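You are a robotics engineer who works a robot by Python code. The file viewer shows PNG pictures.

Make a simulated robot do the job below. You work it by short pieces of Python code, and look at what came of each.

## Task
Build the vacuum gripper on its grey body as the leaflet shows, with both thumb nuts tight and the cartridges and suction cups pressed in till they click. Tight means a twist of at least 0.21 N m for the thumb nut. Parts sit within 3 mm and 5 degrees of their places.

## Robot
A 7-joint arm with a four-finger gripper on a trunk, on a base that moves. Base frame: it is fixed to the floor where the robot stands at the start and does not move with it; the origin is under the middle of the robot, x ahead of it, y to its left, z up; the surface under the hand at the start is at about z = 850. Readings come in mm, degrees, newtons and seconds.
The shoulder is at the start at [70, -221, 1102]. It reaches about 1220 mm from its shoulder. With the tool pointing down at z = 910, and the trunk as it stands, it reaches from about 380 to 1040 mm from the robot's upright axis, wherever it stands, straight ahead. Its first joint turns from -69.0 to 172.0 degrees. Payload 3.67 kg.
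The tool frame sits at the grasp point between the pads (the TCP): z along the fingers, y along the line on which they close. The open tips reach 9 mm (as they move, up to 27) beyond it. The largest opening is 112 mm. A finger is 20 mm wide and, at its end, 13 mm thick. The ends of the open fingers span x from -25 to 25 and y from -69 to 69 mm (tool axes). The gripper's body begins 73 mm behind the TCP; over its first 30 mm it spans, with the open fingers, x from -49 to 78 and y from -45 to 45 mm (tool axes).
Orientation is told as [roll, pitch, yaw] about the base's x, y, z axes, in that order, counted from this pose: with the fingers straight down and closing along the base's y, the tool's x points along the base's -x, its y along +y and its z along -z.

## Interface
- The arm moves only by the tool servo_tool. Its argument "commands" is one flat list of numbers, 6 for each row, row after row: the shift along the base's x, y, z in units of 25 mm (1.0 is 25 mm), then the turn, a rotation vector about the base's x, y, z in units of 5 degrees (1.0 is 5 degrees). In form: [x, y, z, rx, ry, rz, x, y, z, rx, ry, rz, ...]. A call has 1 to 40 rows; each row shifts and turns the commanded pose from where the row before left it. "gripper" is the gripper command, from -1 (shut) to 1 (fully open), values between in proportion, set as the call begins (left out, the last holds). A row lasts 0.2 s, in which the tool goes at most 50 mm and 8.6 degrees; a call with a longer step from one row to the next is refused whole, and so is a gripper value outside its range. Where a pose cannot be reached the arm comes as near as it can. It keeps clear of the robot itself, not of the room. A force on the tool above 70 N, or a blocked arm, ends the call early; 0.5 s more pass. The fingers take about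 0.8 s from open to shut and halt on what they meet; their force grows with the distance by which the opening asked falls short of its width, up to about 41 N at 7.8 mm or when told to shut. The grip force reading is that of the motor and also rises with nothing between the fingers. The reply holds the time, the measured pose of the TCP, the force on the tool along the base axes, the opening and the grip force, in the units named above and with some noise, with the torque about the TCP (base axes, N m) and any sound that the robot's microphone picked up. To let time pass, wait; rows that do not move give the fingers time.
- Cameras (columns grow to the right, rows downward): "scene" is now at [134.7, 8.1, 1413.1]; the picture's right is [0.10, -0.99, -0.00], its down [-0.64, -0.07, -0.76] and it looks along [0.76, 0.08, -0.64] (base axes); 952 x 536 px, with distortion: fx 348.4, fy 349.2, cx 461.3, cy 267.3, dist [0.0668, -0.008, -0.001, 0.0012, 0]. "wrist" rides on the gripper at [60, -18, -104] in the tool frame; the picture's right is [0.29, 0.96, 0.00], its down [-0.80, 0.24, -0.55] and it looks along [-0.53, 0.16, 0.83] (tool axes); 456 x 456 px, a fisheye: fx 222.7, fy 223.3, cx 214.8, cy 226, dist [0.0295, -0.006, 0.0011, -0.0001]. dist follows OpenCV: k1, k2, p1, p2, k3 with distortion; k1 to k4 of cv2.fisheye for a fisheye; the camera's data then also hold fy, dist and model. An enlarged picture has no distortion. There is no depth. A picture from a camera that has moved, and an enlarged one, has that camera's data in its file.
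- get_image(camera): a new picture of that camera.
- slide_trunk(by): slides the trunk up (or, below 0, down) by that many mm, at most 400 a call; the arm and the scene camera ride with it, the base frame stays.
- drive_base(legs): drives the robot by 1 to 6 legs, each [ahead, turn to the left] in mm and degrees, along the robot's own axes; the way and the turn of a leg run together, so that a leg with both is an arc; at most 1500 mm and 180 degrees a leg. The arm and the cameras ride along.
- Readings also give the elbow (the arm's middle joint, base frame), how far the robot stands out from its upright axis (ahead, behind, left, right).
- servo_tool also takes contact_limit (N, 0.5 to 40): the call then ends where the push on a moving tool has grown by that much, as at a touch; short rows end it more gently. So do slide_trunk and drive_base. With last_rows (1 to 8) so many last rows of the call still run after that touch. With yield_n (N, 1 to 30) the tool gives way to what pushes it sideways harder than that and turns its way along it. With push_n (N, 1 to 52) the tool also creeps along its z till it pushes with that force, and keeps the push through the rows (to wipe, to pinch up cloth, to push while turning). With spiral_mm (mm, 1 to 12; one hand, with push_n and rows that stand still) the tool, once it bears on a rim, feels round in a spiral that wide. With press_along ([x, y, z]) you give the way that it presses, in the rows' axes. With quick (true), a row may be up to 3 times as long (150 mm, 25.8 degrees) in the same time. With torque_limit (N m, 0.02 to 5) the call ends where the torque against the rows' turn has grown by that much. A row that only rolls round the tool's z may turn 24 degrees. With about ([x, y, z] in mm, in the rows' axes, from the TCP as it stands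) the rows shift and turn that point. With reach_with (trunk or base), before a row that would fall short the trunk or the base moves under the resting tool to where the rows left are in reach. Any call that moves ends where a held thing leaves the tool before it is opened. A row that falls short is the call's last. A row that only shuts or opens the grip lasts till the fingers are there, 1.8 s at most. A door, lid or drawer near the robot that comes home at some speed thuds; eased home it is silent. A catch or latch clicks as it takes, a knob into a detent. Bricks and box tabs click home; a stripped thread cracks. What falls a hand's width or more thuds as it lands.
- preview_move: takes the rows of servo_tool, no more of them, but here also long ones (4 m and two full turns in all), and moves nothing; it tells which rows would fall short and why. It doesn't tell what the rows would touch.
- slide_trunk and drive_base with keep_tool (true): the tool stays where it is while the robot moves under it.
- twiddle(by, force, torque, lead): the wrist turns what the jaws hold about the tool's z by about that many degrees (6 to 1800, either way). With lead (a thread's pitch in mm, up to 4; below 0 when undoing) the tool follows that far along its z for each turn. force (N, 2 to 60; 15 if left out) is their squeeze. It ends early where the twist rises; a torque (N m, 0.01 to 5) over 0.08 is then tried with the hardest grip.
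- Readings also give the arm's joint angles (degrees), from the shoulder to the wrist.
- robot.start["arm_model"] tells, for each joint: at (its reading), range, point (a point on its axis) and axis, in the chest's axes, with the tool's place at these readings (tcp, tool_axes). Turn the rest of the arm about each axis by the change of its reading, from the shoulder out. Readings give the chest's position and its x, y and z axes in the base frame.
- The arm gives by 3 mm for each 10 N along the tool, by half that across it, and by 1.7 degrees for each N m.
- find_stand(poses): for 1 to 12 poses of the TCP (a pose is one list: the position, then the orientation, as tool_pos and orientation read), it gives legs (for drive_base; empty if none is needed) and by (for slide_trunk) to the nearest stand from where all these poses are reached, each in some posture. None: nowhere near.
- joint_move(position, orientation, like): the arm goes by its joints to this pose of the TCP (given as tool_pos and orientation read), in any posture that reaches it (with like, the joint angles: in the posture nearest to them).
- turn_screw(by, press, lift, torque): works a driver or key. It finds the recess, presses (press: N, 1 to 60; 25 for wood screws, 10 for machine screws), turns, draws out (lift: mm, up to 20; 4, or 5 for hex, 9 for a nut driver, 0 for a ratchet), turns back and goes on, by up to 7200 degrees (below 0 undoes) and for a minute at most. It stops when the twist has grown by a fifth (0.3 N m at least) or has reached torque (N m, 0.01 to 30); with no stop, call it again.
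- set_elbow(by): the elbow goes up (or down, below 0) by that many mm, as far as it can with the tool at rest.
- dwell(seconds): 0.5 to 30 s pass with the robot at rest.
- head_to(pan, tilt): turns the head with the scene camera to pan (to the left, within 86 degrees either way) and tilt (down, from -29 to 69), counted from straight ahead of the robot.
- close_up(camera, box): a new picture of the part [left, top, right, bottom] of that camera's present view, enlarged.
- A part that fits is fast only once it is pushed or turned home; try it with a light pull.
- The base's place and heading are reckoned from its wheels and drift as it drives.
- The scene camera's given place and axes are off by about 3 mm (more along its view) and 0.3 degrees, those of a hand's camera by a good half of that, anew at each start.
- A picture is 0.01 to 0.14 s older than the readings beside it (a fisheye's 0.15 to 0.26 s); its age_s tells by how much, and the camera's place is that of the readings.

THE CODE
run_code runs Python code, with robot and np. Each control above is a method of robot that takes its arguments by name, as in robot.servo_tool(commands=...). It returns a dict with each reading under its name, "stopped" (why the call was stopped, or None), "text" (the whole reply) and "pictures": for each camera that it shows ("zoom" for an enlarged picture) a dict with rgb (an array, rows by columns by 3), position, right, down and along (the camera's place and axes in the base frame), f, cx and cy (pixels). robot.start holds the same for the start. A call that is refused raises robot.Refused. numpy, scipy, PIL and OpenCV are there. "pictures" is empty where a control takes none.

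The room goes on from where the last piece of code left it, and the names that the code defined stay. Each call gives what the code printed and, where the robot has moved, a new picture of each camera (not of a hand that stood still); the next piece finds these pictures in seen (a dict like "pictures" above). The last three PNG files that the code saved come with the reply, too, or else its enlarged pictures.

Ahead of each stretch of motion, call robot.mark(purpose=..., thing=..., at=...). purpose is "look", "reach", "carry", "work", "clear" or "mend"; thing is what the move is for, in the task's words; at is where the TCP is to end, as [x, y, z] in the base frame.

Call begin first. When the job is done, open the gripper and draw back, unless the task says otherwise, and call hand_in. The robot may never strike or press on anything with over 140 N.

Request:
begin()

```text
The code runs in /workdir/runs/start0.
clock: 0.0
tool_pos: [664.0, -314.1, 1245.4]
orientation: [0.0, -0.1, 0.0]
force: [-0.1, 0.6, 0.6]
wrist_torque: [0.02, 0.0, 0.0]
grip_width: 111.8
gripper_force: 0.1
joint angles: [168.8, 2.5, -7.9, 99.4, -0.9, -69.1, -7.9]
elbow: [209.1, -251.4, 1603.0]
trunk travel left (down, up): [-550.0, 290.0]
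robot x, y, heading: [-1.6, -5.8, 0.1]
stands out: [717.0, 280.0, 300.0, 392.0]
chest position: [0.0, -0.1, 1102.0]
chest axes: [[1.0, 0.0, -0.0001], [0.0, 1.0, 0.0003], [0.0001, -0.0003, 1.0]]
head pan, tilt: [5.8, 40.1]
at 0 s; pictures: scene, wrist
```

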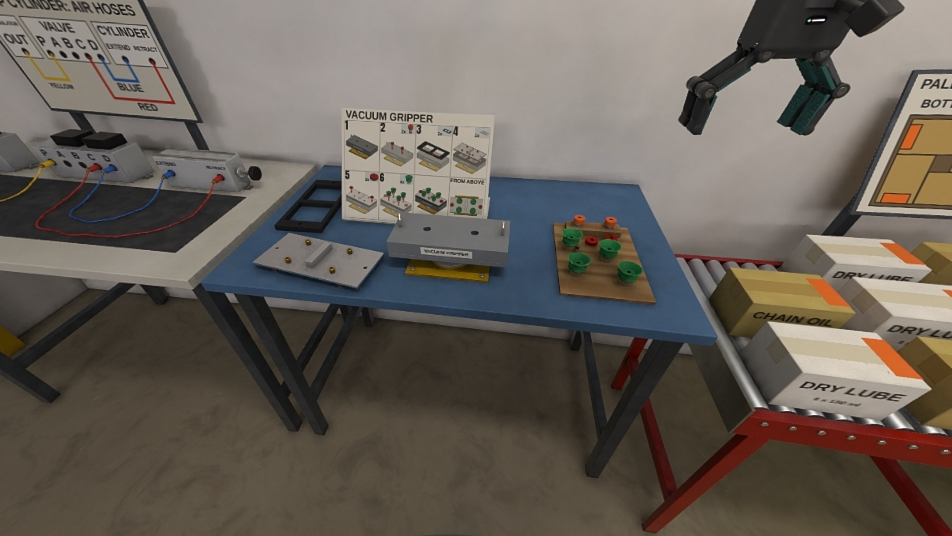

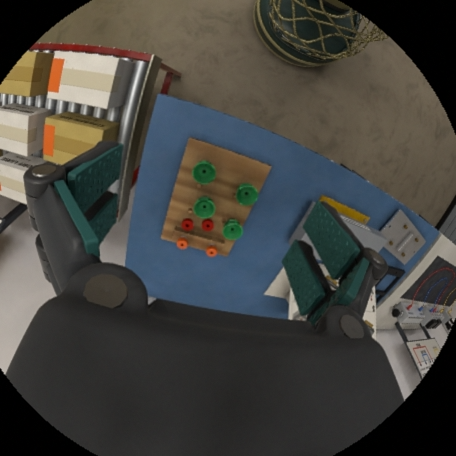

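```python
from PIL import Image
import cv2
def save(p,n):
    Image.fromarray(p['rgb']).save(n)
r=robot.close_up(camera='scene',box=[335,100,500,228]); save(r['pictures']['zoom'],'a.png'); print(r['pictures']['zoom']['rgb'].shape); print({k:v for k,v in r['pictures']['zoom'].items() if k!='rgb'})
r=robot.close_up(camera='scene',box=[240,170,400,300]); save(r['pictures']['zoom'],'b.png')
r=robot.close_up(camera='scene',box=[540,200,670,310]); save(r['pictures']['zoom'],'c.png')
print(robot.start.keys()); print(robot.start['arm_model'])
print({k:v for k,v in robot.start['pictures']['wrist'].items() if k!='rgb'})
```

```text
(537, 952, 3)
{'position': array([ 134.7,    8.1, 1413.1]), 'right': array([ 1.016e-01, -9.948e-01, -3.000e-04]), 'down': array([-0.6409, -0.0652, -0.7649]), 'along': array([ 0.7609,  0.0779, -0.6442]), 'f': 1491.3, 'cx': 661.5, 'cy': 702.7, 'age_s': 0.042}
dict_keys(['stopped', 'text', 'clock', 'tool_pos', 'orientation', 'force', 'wrist_torque', 'grip_width', 'gripper_force', 'joint angles', 'elbow', 'trunk travel left (down, up)', 'robot x, y, heading', 'stands out', 'chest position', 'chest axes', 'head pan, tilt', 'pictures', 'arm_model'])
{'at': [168.76, 2.47, -7.91, 99.43, -0.91, -69.09, -7.92], 'range': [[-66.0, 170.0], [-23.0, 147.0], [-147.0, 147.0], [2.0, 144.0], [-164.0, 164.0], [-115.0, 115.0], [-172.0, 172.0]], 'point': [[69.9, -135.8, 0.1], [69.9, -221.1, 0.2], [100.2, -227.8, 153.0], [206.5, -248.4, 502.5], [361.5, -270.5, 481.9], [663.5, -312.5, 365.5], [663.5, -312.5, 310.5]], 'axis': [[0.0, -1.0, 0.0003], [0.9808, -0.0001, -0.1948], [0.1946, -0.0427, 0.98], [0.1433, 0.9896, 0.0147], [0.9253, -0.1287, -0.3566], [-0.1377, -0.9905, 0.0002], [0.0002, -0.0003, -1.0]], 'slides': [False, False, False, False, False, False, False], 'tcp': [663.6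, -312.6, 144.0], 'tool_axes': [[-1.0, 0.0, -0.0002], [0.0, 1.0, -0.0003], [0.0002, -0.0003, -1.0]]}
{'position': array([ 604.5, -331.8, 1349.5]), 'right': array([-2.880e-01,  9.576e-01,  6.000e-04]), 'down': array([0.797 , 0.2394, 0.5545]), 'along': array([ 0.5309,  0.1602, -0.8322]), 'f': 222.7, 'cx': 214.8, 'cy': 226.0, 'fy': 223.3, 'dist': array([ 0.0295, -0.006 ,  0.0011, -0.0001]), 'model': 'fisheye', 'age_s': 0.251}
at 0 s; pictures: a.png, b.png, c.png
```

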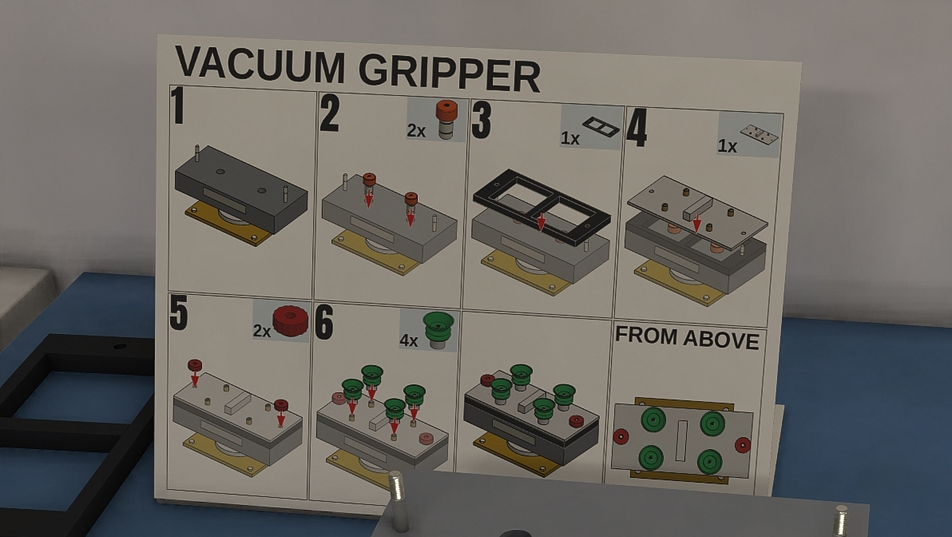

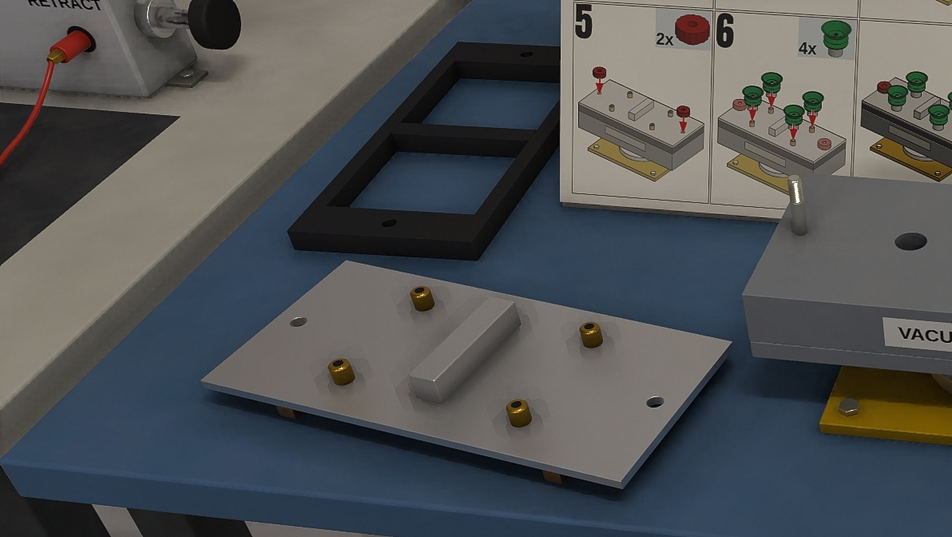

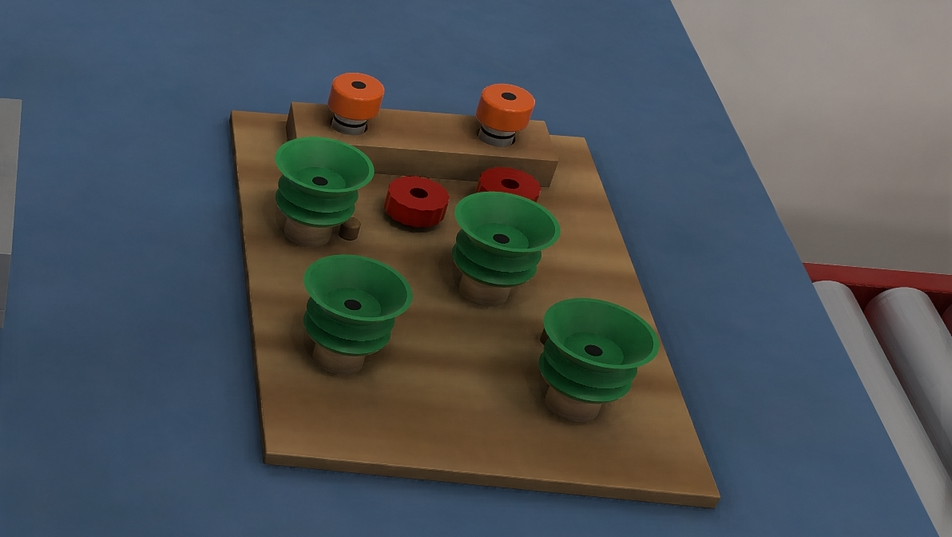

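```python
r=robot.close_up(camera='scene',box=[340,118,420,170]); save(r['pictures']['zoom'],'a.png')
r=robot.close_up(camera='scene',box=[412,120,494,175]); save(r['pictures']['zoom'],'b.png')
r=robot.close_up(camera='scene',box=[378,165,494,222]); save(r['pictures']['zoom'],'c.png')
```

```text
at 0 s; pictures: a.png, b.png, c.png
```

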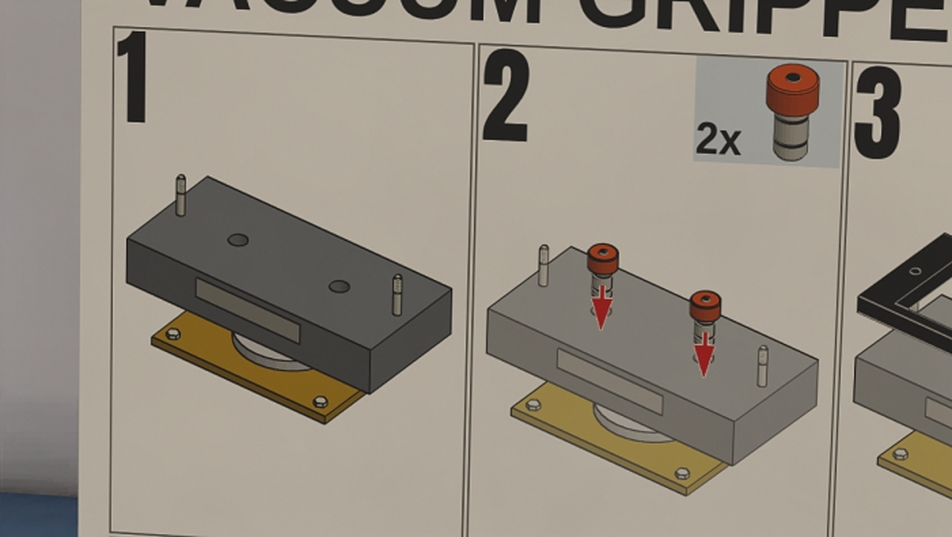

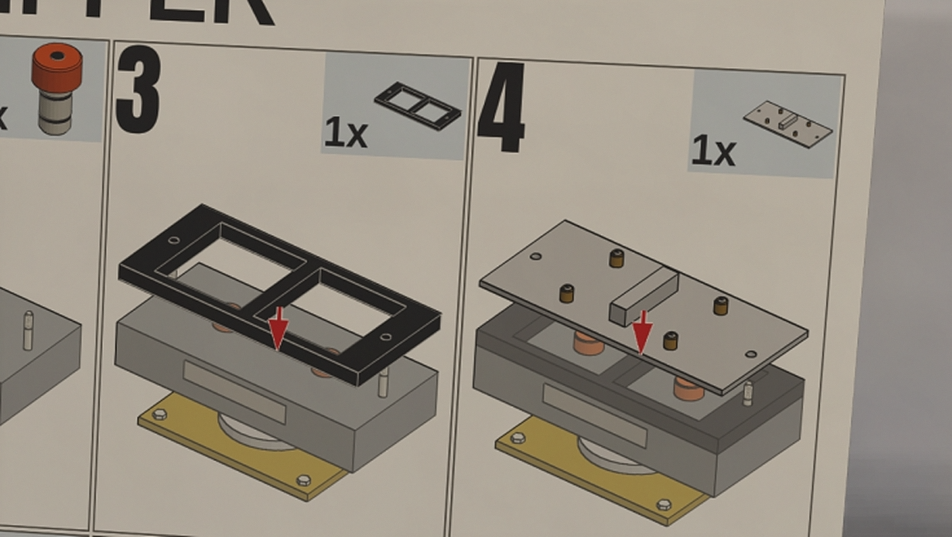

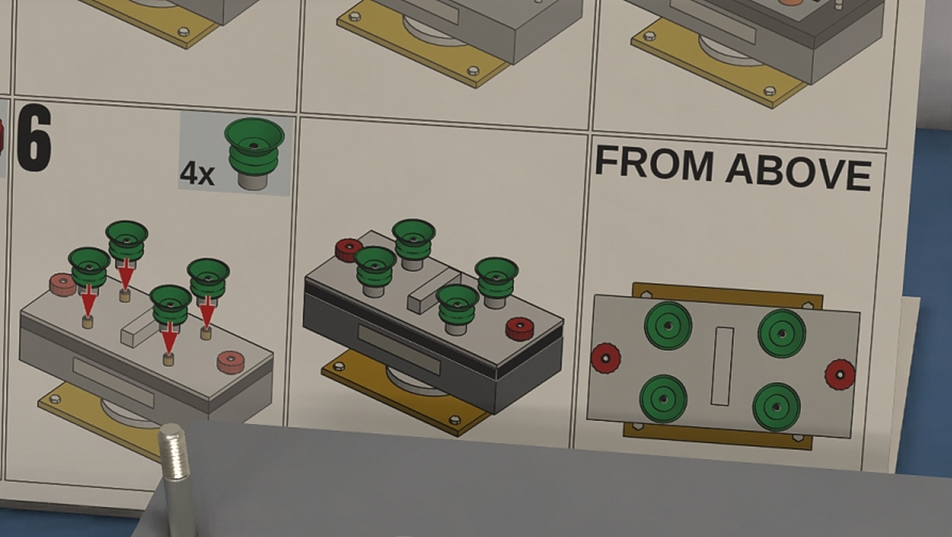

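```python
Z={}
r=robot.close_up(camera='scene',box=[378,205,520,290]); Z['body0']=r['pictures']['zoom']; save(Z['body0'],'a.png')
r=robot.close_up(camera='wrist',box=[150,130,285,265]); Z['wb0']=r['pictures']['zoom']; save(Z['wb0'],'b.png')
r=robot.close_up(camera='scene',box=[545,205,660,305]); Z['board0']=r['pictures']['zoom']; save(Z['board0'],'c.png')
for k in Z: print(k,Z[k]['rgb'].shape,{a:v for a,v in Z[k].items() if a!='rgb'})
```

```text
body0 (537, 952, 3) {'position': array([ 134.7,    8.1, 1413.1]), 'right': array([ 1.016e-01, -9.948e-01, -3.000e-04]), 'down': array([-0.6409, -0.0652, -0.7649]), 'along': array([ 0.7609,  0.0779, -0.6442]), 'f': 2207.6, 'cx': 553.6, 'cy': 392.9, 'age_s': 0.042}
wb0 (456, 456, 3) {'position': array([ 604.5, -331.8, 1349.5]), 'right': array([-2.880e-01,  9.576e-01,  6.000e-04]), 'down': array([0.797 , 0.2394, 0.5545]), 'along': array([ 0.5309,  0.1602, -0.8322]), 'f': 688.1, 'cx': 218.0, 'cy': 327.3, 'age_s': 0.251}
board0 (537, 952, 3) {'position': array([ 134.7,    8.1, 1413.1]), 'right': array([ 1.016e-01, -9.948e-01, -3.000e-04]), 'down': array([-0.6409, -0.0652, -0.7649]), 'along': array([ 0.7609,  0.0779, -0.6442]), 'f': 1886.1, 'cx': -275.2, 'cy': 334.1, 'age_s': 0.042}
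at 0 s; pictures: a.png, b.png, c.png
```

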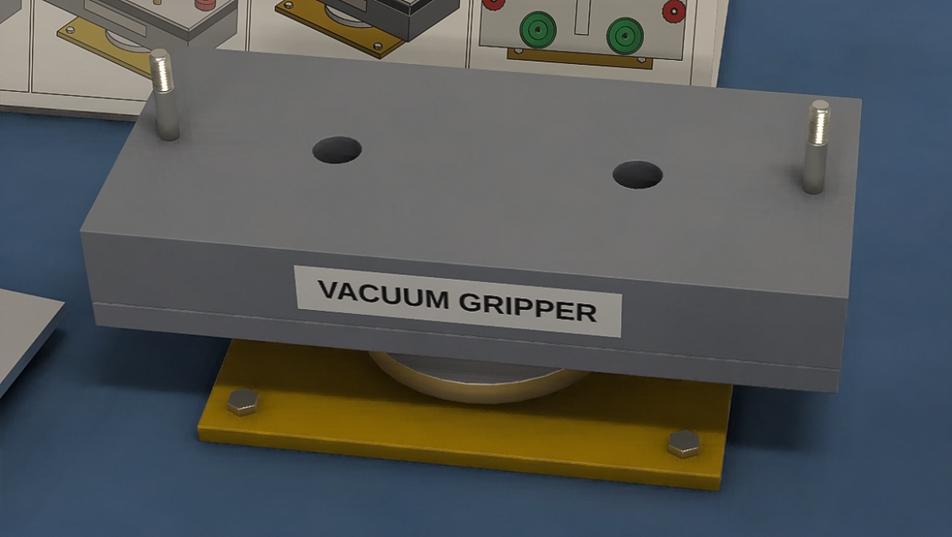

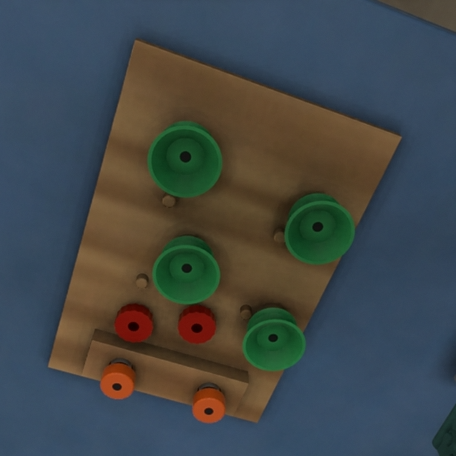

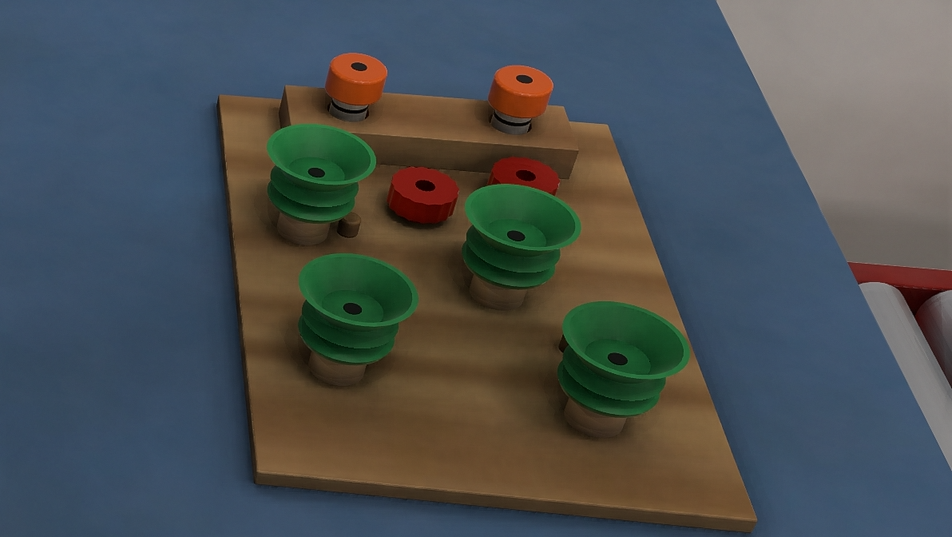

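```python
from scipy.spatial.transform import Rotation as Rot
from scipy.optimize import least_squares
np.set_printoptions(precision=2,suppress=True,linewidth=150)
def camR(p): return np.array([p['right'],p['down'],p['along']],float)
def ray(p,u,v):
    if p.get('model')=='fisheye':
        K=np.array([[p['f'],0,p['cx']],[0,p['fy'],p['cy']],[0,0,1.]])
        x,y=cv2.fisheye.undistortPoints(np.array([[[u,v]]],float),K,np.array(p['dist'],float))[0,0]
    elif 'dist' in p:
        K=np.array([[p['f'],0,p['cx']],[0,p['fy'],p['cy']],[0,0,1.]])
        x,y=cv2.undistortPoints(np.array([[[u,v]]],float),K,np.array(p['dist'],float))[0,0]
    else:
        x,y=(u-p['cx'])/p['f'],(v-p['cy'])/p['f']
    d=camR(p).T@np.array([x,y,1.]); return np.array(p['position'],float),d/np.linalg.norm(d)
def proj(p,X):
    X=np.atleast_2d(np.array(X,float)); c=(X-p['position'])@camR(p).T
    if p.get('model')=='fisheye':
        K=np.array([[p['f'],0,p['cx']],[0,p['fy'],p['cy']],[0,0,1.]])
        o=cv2.fisheye.projectPoints(c[None],np.zeros(3),np.zeros(3),K,np.array(p['dist'],float))[0][0]
    elif 'dist' in p:
        K=np.array([[p['f'],0,p['cx']],[0,p['fy'],p['cy']],[0,0,1.]])
        o=cv2.projectPoints(c,np.zeros(3),np.zeros(3),K,np.array(p['dist'],float))[0][:,0]
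    else: o=np.c_[p['cx']+p['f']*c[:,0]/c[:,2],p['cy']+p['f']*c[:,1]/c[:,2]]
    return o[0] if len(o)==1 else o
def onz(p,u,v,z):
    o,d=ray(p,u,v); return o+d*(z-o[2])/d[2]
def tri(*obs):
    A=np.zeros((3,3));b=np.zeros(3);rs=[]
    for p,u,v in obs:
        o,d=ray(p,u,v);M=np.eye(3)-np.outer(d,d);A+=M;b+=M@o;rs.append((o,M))
    X=np.linalg.solve(A,b);return X,np.array([np.linalg.norm(M@(X-o)) for o,M in rs])
s,w=Z['board0'],Z['wb0']
for n,a,b in [('cartL',(358.5,66.5),(208.5,411)),('cartR',(524,79),(117,386.5)),('nutL',(425,185.5),(196.5,328)),('nutR',(525.5,175),(133.5,326.5)),
  ('cupFL',(316,172.5),(273,338)),('cupM',(515.5,235.5),(186.5,268.5)),('cupNL',(352,308.5),(317.5,227)),('cupNR',(617.5,358.5),(185.5,157)),
  ('corner NL',(256,471),(401,137)),('corner NR',(756,519),(136,40)),('corner FL',(218,95),(258,422)),('FR',(608,124),(49,367))]:
    print(n,*tri((s,*a),(w,*b)))
b=Z['body0']
for z in (920,930,940):
  print(z,[onz(b,*q,z) for q in [(80,231),(848,297),(862,99),(337,149.5),(637.5,174.5),(168,135),(813,188)]])
print([onz(b,*q,850) for q in [(198,441),(720,490)]])
print(robot.start['pictures']['scene'].keys())
```

```text
cartL [ 974.96 -227.66  903.32] [1.84 1.84]
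cartR [ 970.55 -307.7   904.04] [1.78 1.78]
nutL [ 914.07 -256.14  875.59] [1.69 1.69]
nutR [ 927.15 -306.5   876.27] [1.71 1.71]
cupFL [ 893.8  -197.51  893.53] [1.42 1.42]
cupM [ 852.12 -281.04  893.96] [1.43 1.43]
cupNL [ 791.7  -199.07  893.62] [1.22 1.22]
cupNR [ 768.25 -304.73  894.57] [1.18 1.18]
corner NL [ 722.   -156.83  858.58] [1.47 1.47]
corner NR [ 712.06 -355.43  861.09] [1.38 1.38]
corner FL [1011.28 -168.79  859.02] [1.93 1.93]
FR [1000.64 -368.03  861.63] [1.54 1.54]
920 [array([793.89, 256.39, 920.  ]), array([782.17, -33.81, 920.  ]), array([916.9 , -39.53, 920.  ]), array([858.35, 169.02, 920.  ]), array([852.98,  48.47, 920.  ]), array([861.77, 238.55, 920.  ]), array([850.66, -20.24, 920.  ])]
930 [array([780.52, 251.36, 930.  ]), array([769.04, -32.96, 930.  ]), array([901.03, -38.56, 930.  ]), array([843.68, 165.75, 930.  ]), array([838.41,  47.65, 930.  ]), array([847.02, 233.87, 930.  ]), array([836.14, -19.66, 930.  ])]
940 [array([767.15, 246.32, 940.  ]), array([755.9 , -32.11, 940.  ]), array([885.17, -37.6 , 940.  ]), array([829.  , 162.49, 940.  ]), array([823.84,  46.83, 940.  ]), array([832.28, 229.2 , 940.  ]), array([821.62, -19.09, 940.  ])]
[array([757.24, 209.82, 850.  ]), array([749.72,   8.14, 850.  ])]
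dict_keys(['position', 'right', 'down', 'along', 'f', 'cx', 'cy', 'fy', 'dist', 'model', 'age_s', 'rgb'])
at 0 s; pictures: none, as the robot has not moved
```

```python
S0=robot.start['pictures']['scene']
for n,q in dict(tNL=(201,283),tNR=(716,337),tFR=(638,184),tFL=(321,165),leafBL=(342,220),legL=(293,430),legL2=(320,433),legR=(593,475)).items():
    print(n,onz(S0,*q,851 if n[:3]!='leg' else 0))
r=robot.close_up(camera='scene',box=[265,172,365,240]); Z['gask0']=r['pictures']['zoom']; save(Z['gask0'],'a.png')
r=robot.close_up(camera='scene',box=[248,222,390,298]); Z['plate0']=r['pictures']['zoom']; save(Z['plate0'],'b.png')
r=robot.close_up(camera='wrist',box=[250,170,456,376]); Z['wl0']=r['pictures']['zoom']; save(Z['wl0'],'c.png')
```

```text
tNL [681.23 668.62 851.  ]
tNR [ 637.43 -443.72  851.  ]
tFR [1294.06 -475.35  851.  ]
tFL [1336.23  660.48  851.  ]
leafBL [978.1  448.98 851.  ]
legL [735.01 745.26   0.  ]
legL2 [732.34 634.16   0.  ]
legR [ 690.64 -414.02    0.  ]
at 0 s; pictures: a.png, b.png, c.png
```

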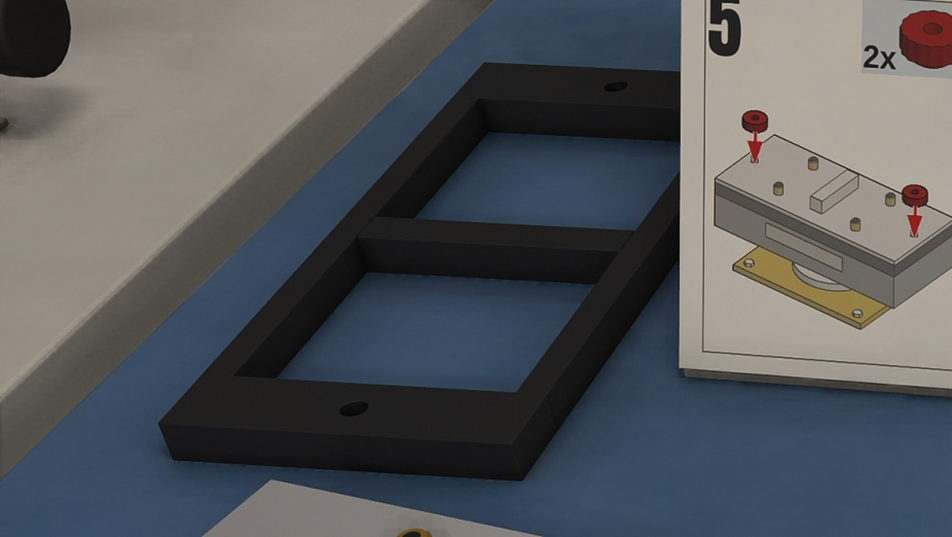

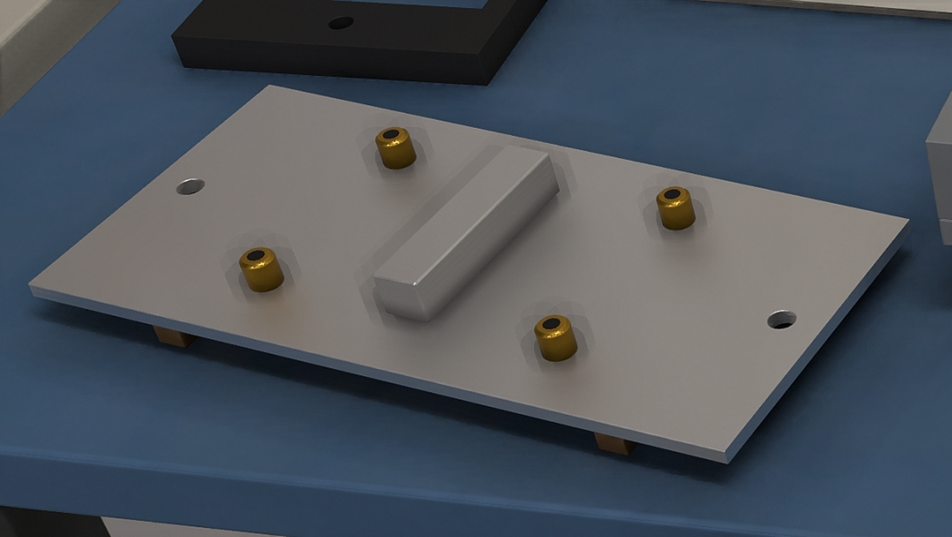

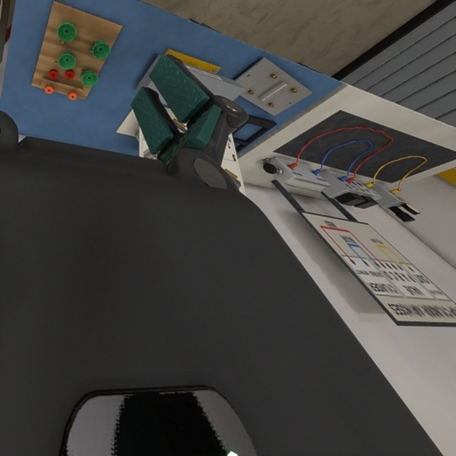

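```python
g=Z['gask0']
print('bottom',onz(g,174,459,851),onz(g,522,481,851))
for z in (865,867,869):
    print(z,[onz(g,*q,z) for q in [(159,424),(514,444),(485,62),(353,409),(615,87),(376,216),(636,231),(357,236),(618,252),(234,376),(478,99)]])
p=Z['plate0']
for z in (865,870,875):
    P=[onz(p,*q,z) for q in [(29,284),(724,453),(909,219),(268,85),(190,186),(781.5,319)]]
    print(z,P,np.linalg.norm(P[0]-P[1]),np.linalg.norm(P[1]-P[2]),np.linalg.norm(P[4]-P[5]))
print(onz(p,183,347,851),onz(p,626,455,851))
r=robot.close_up(camera='scene',box=[330,100,505,230]); lf=r['pictures']['zoom']; save(lf,'a.png')
print(robot.find_stand(poses=[[975,-228,900,0,0,0],[970,-308,900,0,0,0],[840,230,950,0,0,0],[840,-20,950,0,0,0],[1070,540,865,0,0,90],[780,420,880,0,0,0],[768,-305,880,0,0,0]]))
```

```text
bottom [906.64 610.64 851.  ] [905.93 480.41 851.  ]
865 [array([908.  , 612.03, 865.  ]), array([908.54, 480.72, 865.  ]), array([1193.61,  613.89,  865.  ]), array([924.35, 547.48, 865.  ]), array([1176.52,  548.62,  865.  ]), array([1059.26,  601.24,  865.  ]), array([1058.2 ,  493.75,  865.  ]), array([1043.29,  601.65,  865.  ]), array([1041.67,  494.65,  865.  ]), array([940.98, 600.67, 865.  ]), array([1159.91,  602.51,  865.  ])]
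867 [array([905.18, 609.82, 867.  ]), array([905.72, 479.  , 867.  ]), array([1189.75,  611.68,  867.  ]), array([921.47, 545.51, 867.  ]), array([1172.72,  546.65,  867.  ]), array([1055.89,  599.08,  867.  ]), array([1054.83,  491.98,  867.  ]), array([1039.97,  599.49,  867.  ]), array([1038.36,  492.88,  867.  ]), array([938.04, 598.51, 867.  ]), array([1156.17,  600.34,  867.  ])]
869 [array([902.36, 607.62, 869.  ]), array([902.89, 477.27, 869.  ]), array([1185.88,  609.47,  869.  ]), array([918.58, 543.54, 869.  ]), array([1168.92,  544.67,  869.  ]), array([1052.51,  596.91,  869.  ]), array([1051.46,  490.2 ,  869.  ]), array([1036.66,  597.32,  869.  ]), array([1035.05,  491.1 ,  869.  ]), array([935.1 , 596.34, 869.  ]), array([1152.43,  598.17,  869.  ])]
865 [array([749.55, 582.28, 865.  ]), array([688.87, 304.35, 865.  ]), array([818.93, 277.55, 865.  ]), array([878.47, 556.14, 865.  ]), array([811.31, 553.79, 865.  ]), array([757.94, 306.8 , 865.  ])] 284.48057024245867 132.78471186630838 252.69079590602175
870 [array([743.94, 577.05, 870.  ]), array([683.82, 301.65, 870.  ]), array([812.68, 275.09, 870.  ]), array([871.69, 551.14, 870.  ]), array([805.14, 548.81, 870.  ]), array([752.26, 304.07, 870.  ])] 281.885418169457 131.57339356794742 250.38564359890609
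875 [array([738.33, 571.81, 875.  ]), array([678.76, 298.94, 875.  ]), array([806.44, 272.63, 875.  ]), array([864.9 , 546.14, 875.  ]), array([798.97, 543.83, 875.  ]), array([746.57, 301.35, 875.  ])] 279.29026609645507 130.36207526958674 248.08049129179042
[737.05 522.61 851.  ] [698.7  344.72 851.  ]
{'stopped': None, 'text': 'legs: [[0.0, 38.7], [480.2, 0.0], [0.0, -38.7]]\nby: 0.0', 'legs': [[0.0, 38.7], [480.2, 0.0], [0.0, -38.7]], 'by': 0.0, 'pictures': {}}
at 0 s; pictures: scene, wrist, a.png
```

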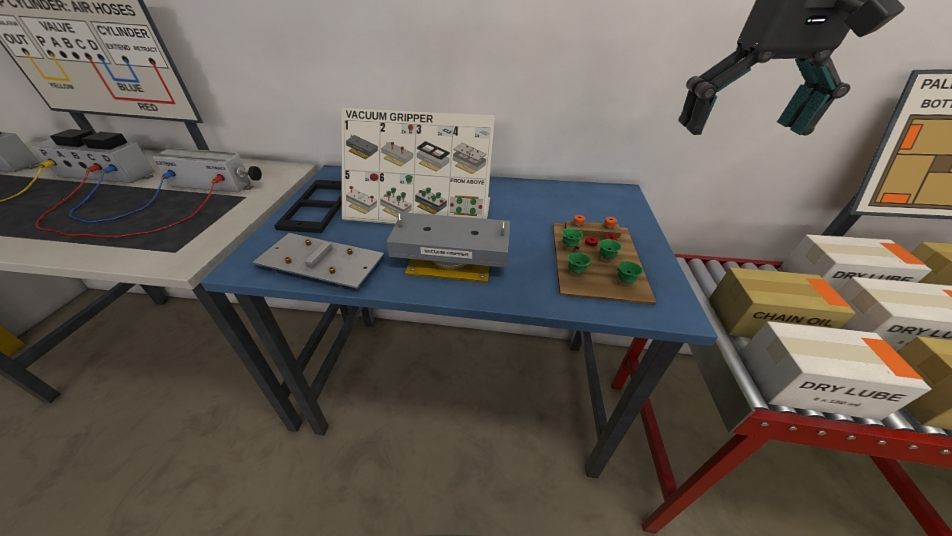

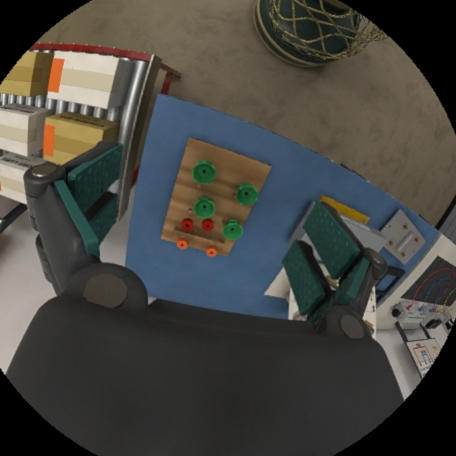

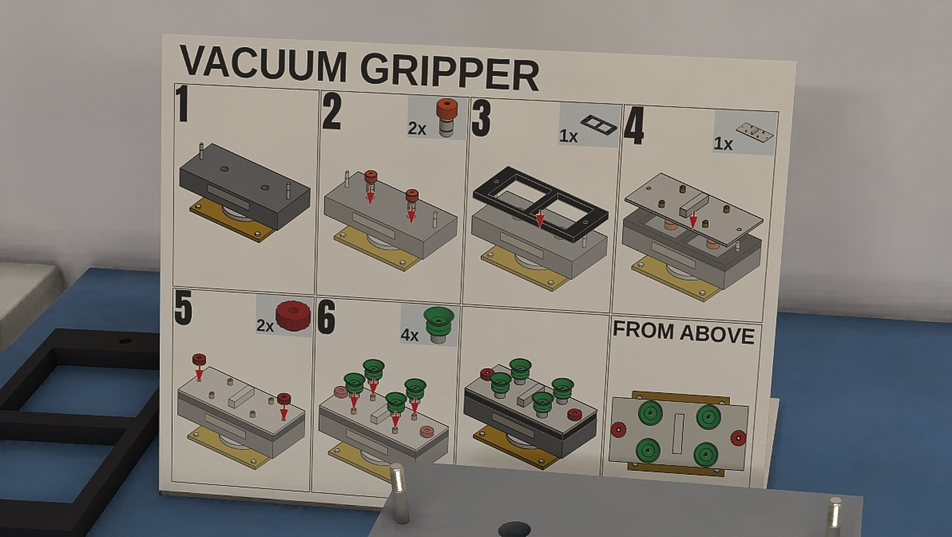

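```python
W0=robot.start['pictures']['wrist']
for q in [(305,66),(255,20),(360,20),(305,10),(380,38)]:
    print(q,onz(W0,*q,0),onz(W0,*q,300))
r=robot.close_up(camera='wrist',box=[240,0,400,110]); save(r['pictures']['zoom'],'b.png')
BL=onz(lf,160,491,853); print(BL)
# bottom edge direction
print(onz(lf,375,502,853))
# top corners: assume left edge in plane perpendicular to bottom edge
e=onz(lf,375,502,853)-BL; e/=np.linalg.norm(e); print(e)
o,d=ray(lf,162,34); t=((BL-o)@e)/(d@e); TL=o+t*d; print('TL',TL)
n=np.cross(e,TL-BL); o,d=ray(lf,796,62); print('TR',o+d*((BL-o)@n)/(d@n))
```

```text
(305, 66) [256.04 107.75   0.  ] [333.5   10.04 300.  ]
(255, 20) [ 107.49 -250.61    0.  ] [ 217.98 -268.66  300.  ]
(360, 20) [-234.44  343.18    0.  ] [-47.94 193.13 300.  ]
(305, 10) [-86.94  -5.01   0.  ] [ 66.77 -77.66 300.  ]
(380, 38) [-210.35  521.94    0.  ] [-29.2  332.15 300.  ]
[979.68 448.86 853.  ]
[981.08 294.03 853.  ]
[ 0.01 -1.    0.  ]
TL [1145.45  450.36 1112.56]
TR [1145.96   20.3  1107.27]
at 0 s; pictures: b.png
```

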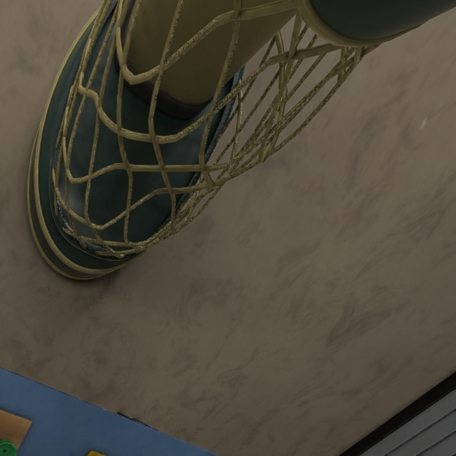

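```python
r=robot.close_up(camera='scene',box=[660,0,920,150]); save(r['pictures']['zoom'],'a.png')
r=robot.close_up(camera='wrist',box=[20,90,400,400]); save(r['pictures']['zoom'],'b.png')
R0=np.diag([-1.,1,-1])
def Rt(o): return Rot.from_euler('xyz',o,degrees=True).as_matrix()@R0
def rowsfor(p0,o0,wps):
    rows=[];p=np.array(p0,float);R=Rt(o0)
    for q,o in wps:
        q=np.array(q,float);R2=Rt(o)
        rows+=list((q-p)/25)+list(Rot.from_matrix(R2@R.T).as_rotvec(degrees=True)/5);p=q;R=R2
    return [float(x) for x in rows]
def test(L,th,wps,show=True):
    t=np.radians(th); bx,by=(L/t*np.sin(t),L/t*(1-np.cos(t))) if th else (L,0)
    Rz=Rot.from_euler('z',th,degrees=True).as_matrix()
    w=[(Rz.T@(np.array(q)-[bx,by,0]),[0,0,y-th]) for q,y in wps]
    r=robot.preview_move(commands=rowsfor(robot.start['tool_pos'],robot.start['orientation'],w))
    print(L,th,round(bx),round(by),r['text'])
A=[([975,-228,895],0),([838,166,1000],0),([970,-308,895],0),([838,48,940],0)]
B=[([838,48,1050],0),([900,546,1050],-90),([1047,546,860],-90),([900,546,1050],-90),([836,106,940],0),([780,427,880],-12)]
C=[([768,-305,890],0),([836,-20,960],0),([800,48,990],0),([836,232,960],0)]
for L,th in [(300,0),(300,20),(300,30),(260,40),(340,40)]:
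    for w in (A,B,C): test(L,th,w)
```

```text
300 0 300 0 every row is in reach
300 0 300 0 would fall short: row 2, 3, 4, 5 (row 2: the arm would meet the robot's body; short by 76.0 mm and 14.0 degrees; the last pose is in reach with the trunk moved by 50.0 mm; with reach_with the robot looks for a place from which the rows are in reach)
300 0 300 0 every row is in reach
300 20 294 52 every row is in reach
300 20 294 52 every row is in reach
300 20 294 52 would fall short: row 1, 2 (row 1: joint 4 at its end (1 is at the shoulder); short by 23.0 mm and 1.0 degrees; another posture of the arm reaches the last pose; with reach_with the robot looks for a place from which the rows are in reach)
300 30 286 77 every row is in reach
300 30 286 77 every row is in reach
300 30 286 77 would fall short: row 2, 3, 4 (row 2: joint 4 at its end (1 is at the shoulder); short by 293.0 mm and 0.0 degrees; another posture of the arm reaches the last pose; with reach_with the robot looks for a place from which the rows are in reach)
260 40 239 87 every row is in reach
260 40 239 87 every row is in reach
260 40 239 87 every row is in reach
340 40 313 114 would fall short: row 3, 4 (row 3: joint 1, 4 at its end (1 is at the shoulder); short by 424.0 mm and 0.0 degrees; the last pose is in reach with the trunk moved by -150.0 mm; with reach_with the robot looks for a place from which the rows are in reach)
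340 40 313 114 would fall short: row 1, 5, 6 (row 1: joint 4 at its end (1 is at the shoulder); short by 8.0 mm and 1.0 degrees; another posture of the arm reaches the last pose; with reach_with the robot looks for a place from which the rows are in reach)
340 40 313 114 would fall short: row 1, 2, 3, 4 (row 1: joint 4 at its end (1 is at the shoulder); short by 256.0 mm and 13.0 degrees; another posture of the arm reaches the last pose; with reach_with the robot looks for a place from which the rows are in reach)
at 0 s; pictures: scene, wrist, a.png, b.png
```

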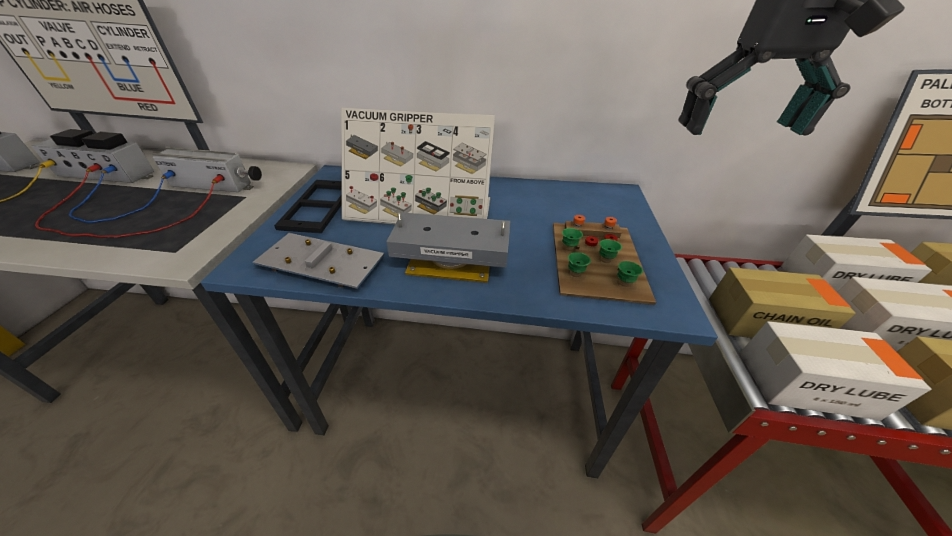

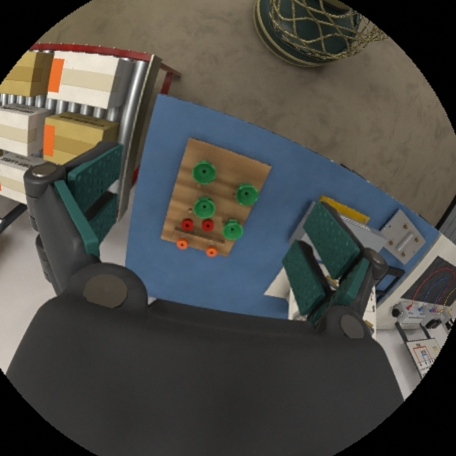

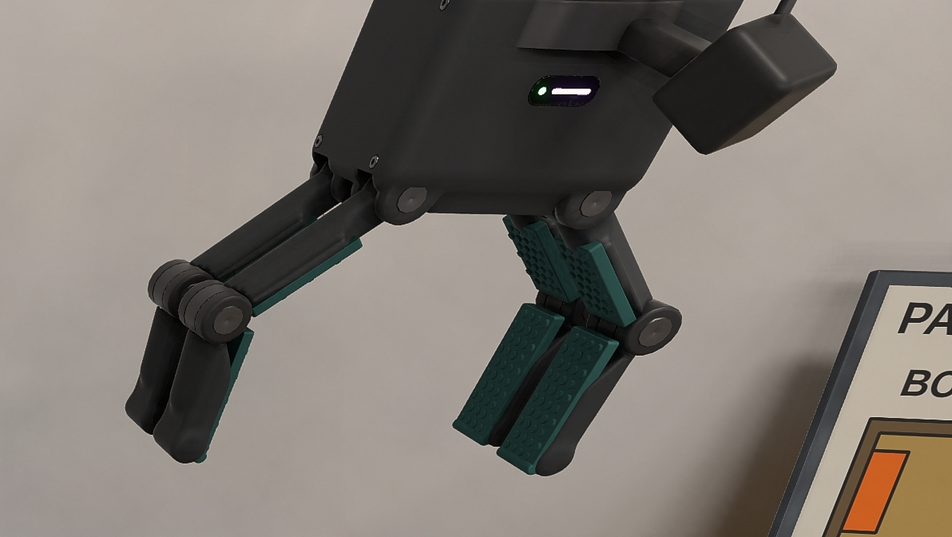

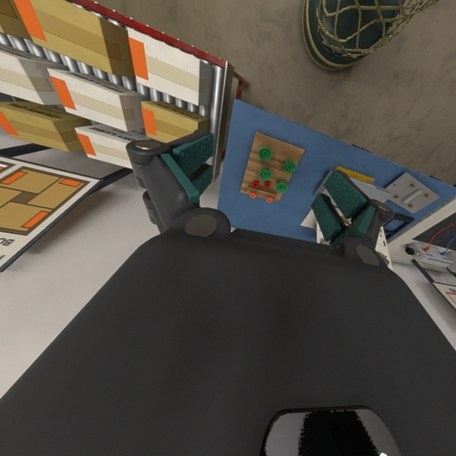

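```python
r=robot.close_up(camera='scene',box=[660,0,920,150]); f=r['pictures']['zoom']
tp=np.array(robot.start['tool_pos'])
def onx(p,u,v,x):
    o,d=ray(p,u,v); return o+d*(x-o[0])/d[0]
for n,q in dict(pL=(412,202),pR=(594,204),kL=(228,320),kR=(656,328),tipR=(533,474),topR=(617,343)).items():
    print(n,onx(f,*q,tp[0]-25)-tp)
B2=[([838,48,1050],0),([900,546,1050],-90),([1062,560,860],-90),([900,546,1050],-90),([836,106,940],0),([780,427,880],-12)]
C2=[([750,-305,890],0),([768,-305,1050],0),([816,-20,960],0),([780,48,990],0),([780,48,1060],0),([836,232,960],0),([836,232,960],60),([836,-20,960],-60)]
for L,th in [(215,30),(200,35),(200,40),(230,35),(240,25),(180,45)]:
    for w in (A,B2,C2): test(L,th,w)
```

```text
pL [-25.    27.96  80.37]
pR [-25.   -27.2   80.82]
kL [-25.    69.71  43.4 ]
kR [-25.   -67.93  44.48]
tipR [-25.   -56.72  -5.58]
topR [-25.   -58.61  39.44]
215 30 205 55 every row is in reach
215 30 205 55 every row is in reach
215 30 205 55 every row is in reach
200 35 188 59 every row is in reach
200 35 188 59 every row is in reach
200 35 188 59 every row is in reach
200 40 184 67 every row is in reach
200 40 184 67 every row is in reach
200 40 184 67 every row is in reach
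230 35 216 68 every row is in reach
230 35 216 68 every row is in reach
230 35 216 68 every row is in reach
240 25 232 52 every row is in reach
240 25 232 52 every row is in reach
240 25 232 52 every row is in reach
180 45 162 67 every row is in reach
180 45 162 67 every row is in reach
180 45 162 67 every row is in reach
at 0 s; pictures: scene, wrist, 036_zoom.png
```

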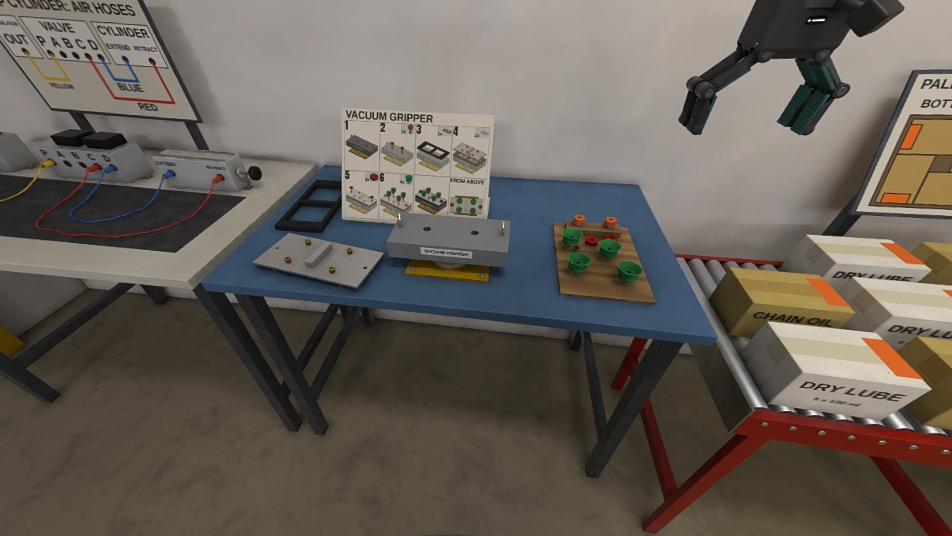

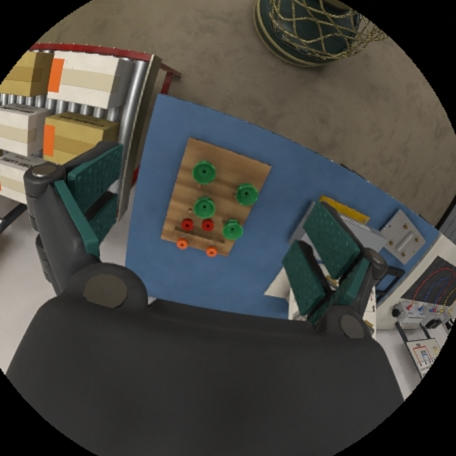

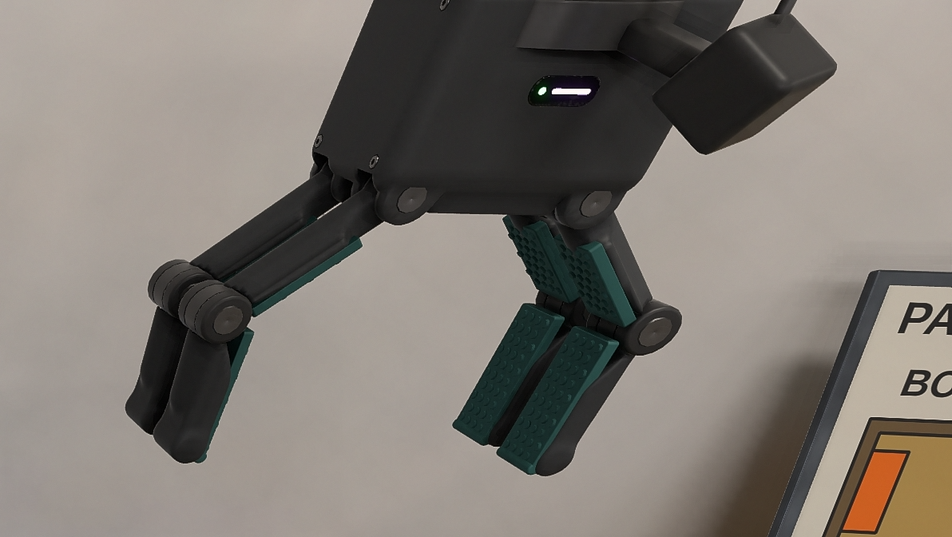

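```python
robot.mark(purpose='reach',thing='cartridge',at=[926,188,1245])
r=robot.drive_base(legs=[[215,35]]); print(r['text'])
r=robot.head_to(pan=-38,tilt=45); print(r['text'])
last=r
```

```text
clock: 2.6
tool_pos: [923.2, 179.9, 1245.7]
orientation: [0.0, 0.0, 34.7]
force: [-0.2, -0.1, 0.0]
wrist_torque: [0.0, -0.02, 0.0]
grip_width: 111.8
gripper_force: 0.0
joint angles: [168.8, 2.5, -7.9, 99.4, -0.9, -69.1, -7.9]
elbow: [511.4, -26.1, 1603.9]
trunk travel left (down, up): [-550.0, 290.0]
robot x, y, heading: [198.7, 59.4, 34.9]
stands out: [716.0, 280.0, 300.0, 392.0]
chest position: [200.0, 59.9, 1102.7]
chest axes: [[0.8226, 0.5686, 0.0003], [-0.5686, 0.8226, 0.0005], [0.0, -0.0006, 1.0]]
head pan, tilt: [5.8, 40.1]
clock: 4.1
tool_pos: [923.4, 180.3, 1245.3]
orientation: [0.0, 0.0, 34.7]
force: [0.1, 0.6, 0.8]
wrist_torque: [-0.04, 0.0, -0.01]
grip_width: 111.8
gripper_force: 0.1
joint angles: [168.8, 2.5, -7.9, 99.4, -0.9, -69.1, -7.9]
elbow: [511.4, -26.1, 1603.9]
trunk travel left (down, up): [-550.0, 290.0]
robot x, y, heading: [198.5, 59.3, 34.9]
stands out: [717.0, 280.0, 300.0, 392.0]
chest position: [200.1, 60.2, 1102.7]
chest axes: [[0.8226, 0.5686, -0.0001], [-0.5686, 0.8226, 0.0003], [0.0003, -0.0002, 1.0]]
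head pan, tilt: [-37.9, 45.0]
at 4 s; pictures: scene, wrist
```

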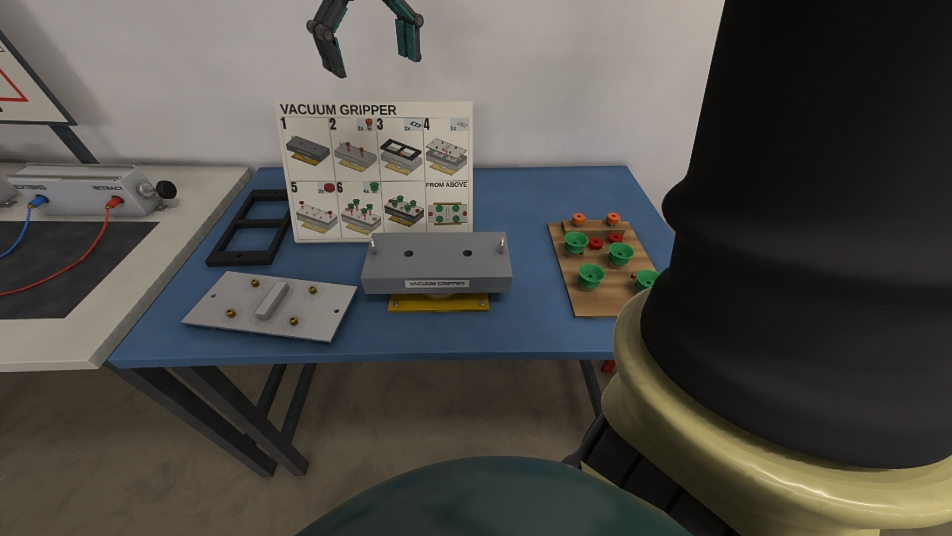

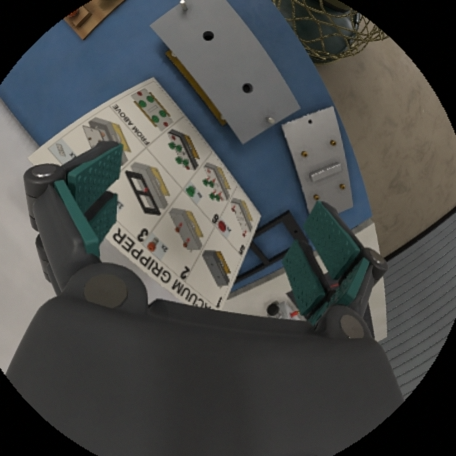

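```python
def cu(cam,box,key,fn=None):
    p=robot.close_up(camera=cam,box=[float(x) for x in box])['pictures']['zoom']; Z[key]=p
    if fn: save(p,fn)
    return p
S1=seen['scene'];W1=seen['wrist']
cu('scene',[355,222,520,318],'body1','a.png')
cu('wrist',[145,0,305,150],'wbody1','b.png')
cu('scene',[540,205,670,322],'board1','c.png')
for k in ['body1','wbody1','board1']: print({a:v for a,v in Z[k].items() if a!='rgb'})
```

```text
{'position': array([ 322.4,   84.7, 1406. ]), 'right': array([-0.06, -1.  , -0.  ]), 'down': array([-0.71,  0.04, -0.71]), 'along': array([ 0.71, -0.04, -0.71]), 'f': 1955.0, 'cx': 608.6, 'cy': 253.0, 'age_s': 0.027}
{'position': array([ 884.7,  131.6, 1349.4]), 'right': array([-0.78,  0.62,  0.  ]), 'down': array([0.52, 0.65, 0.55]), 'along': array([ 0.34,  0.43, -0.83]), 'f': 348.4, 'cx': 198.3, 'cy': 578.8, 'age_s': 0.236}
{'position': array([ 322.4,   84.7, 1406. ]), 'right': array([-0.06, -1.  , -0.  ]), 'down': array([-0.71,  0.04, -0.71]), 'along': array([ 0.71, -0.04, -0.71]), 'f': 1611.1, 'cx': -176.0, 'cy': 285.3, 'age_s': 0.027}
at 4 s; pictures: a.png, b.png, c.png
```

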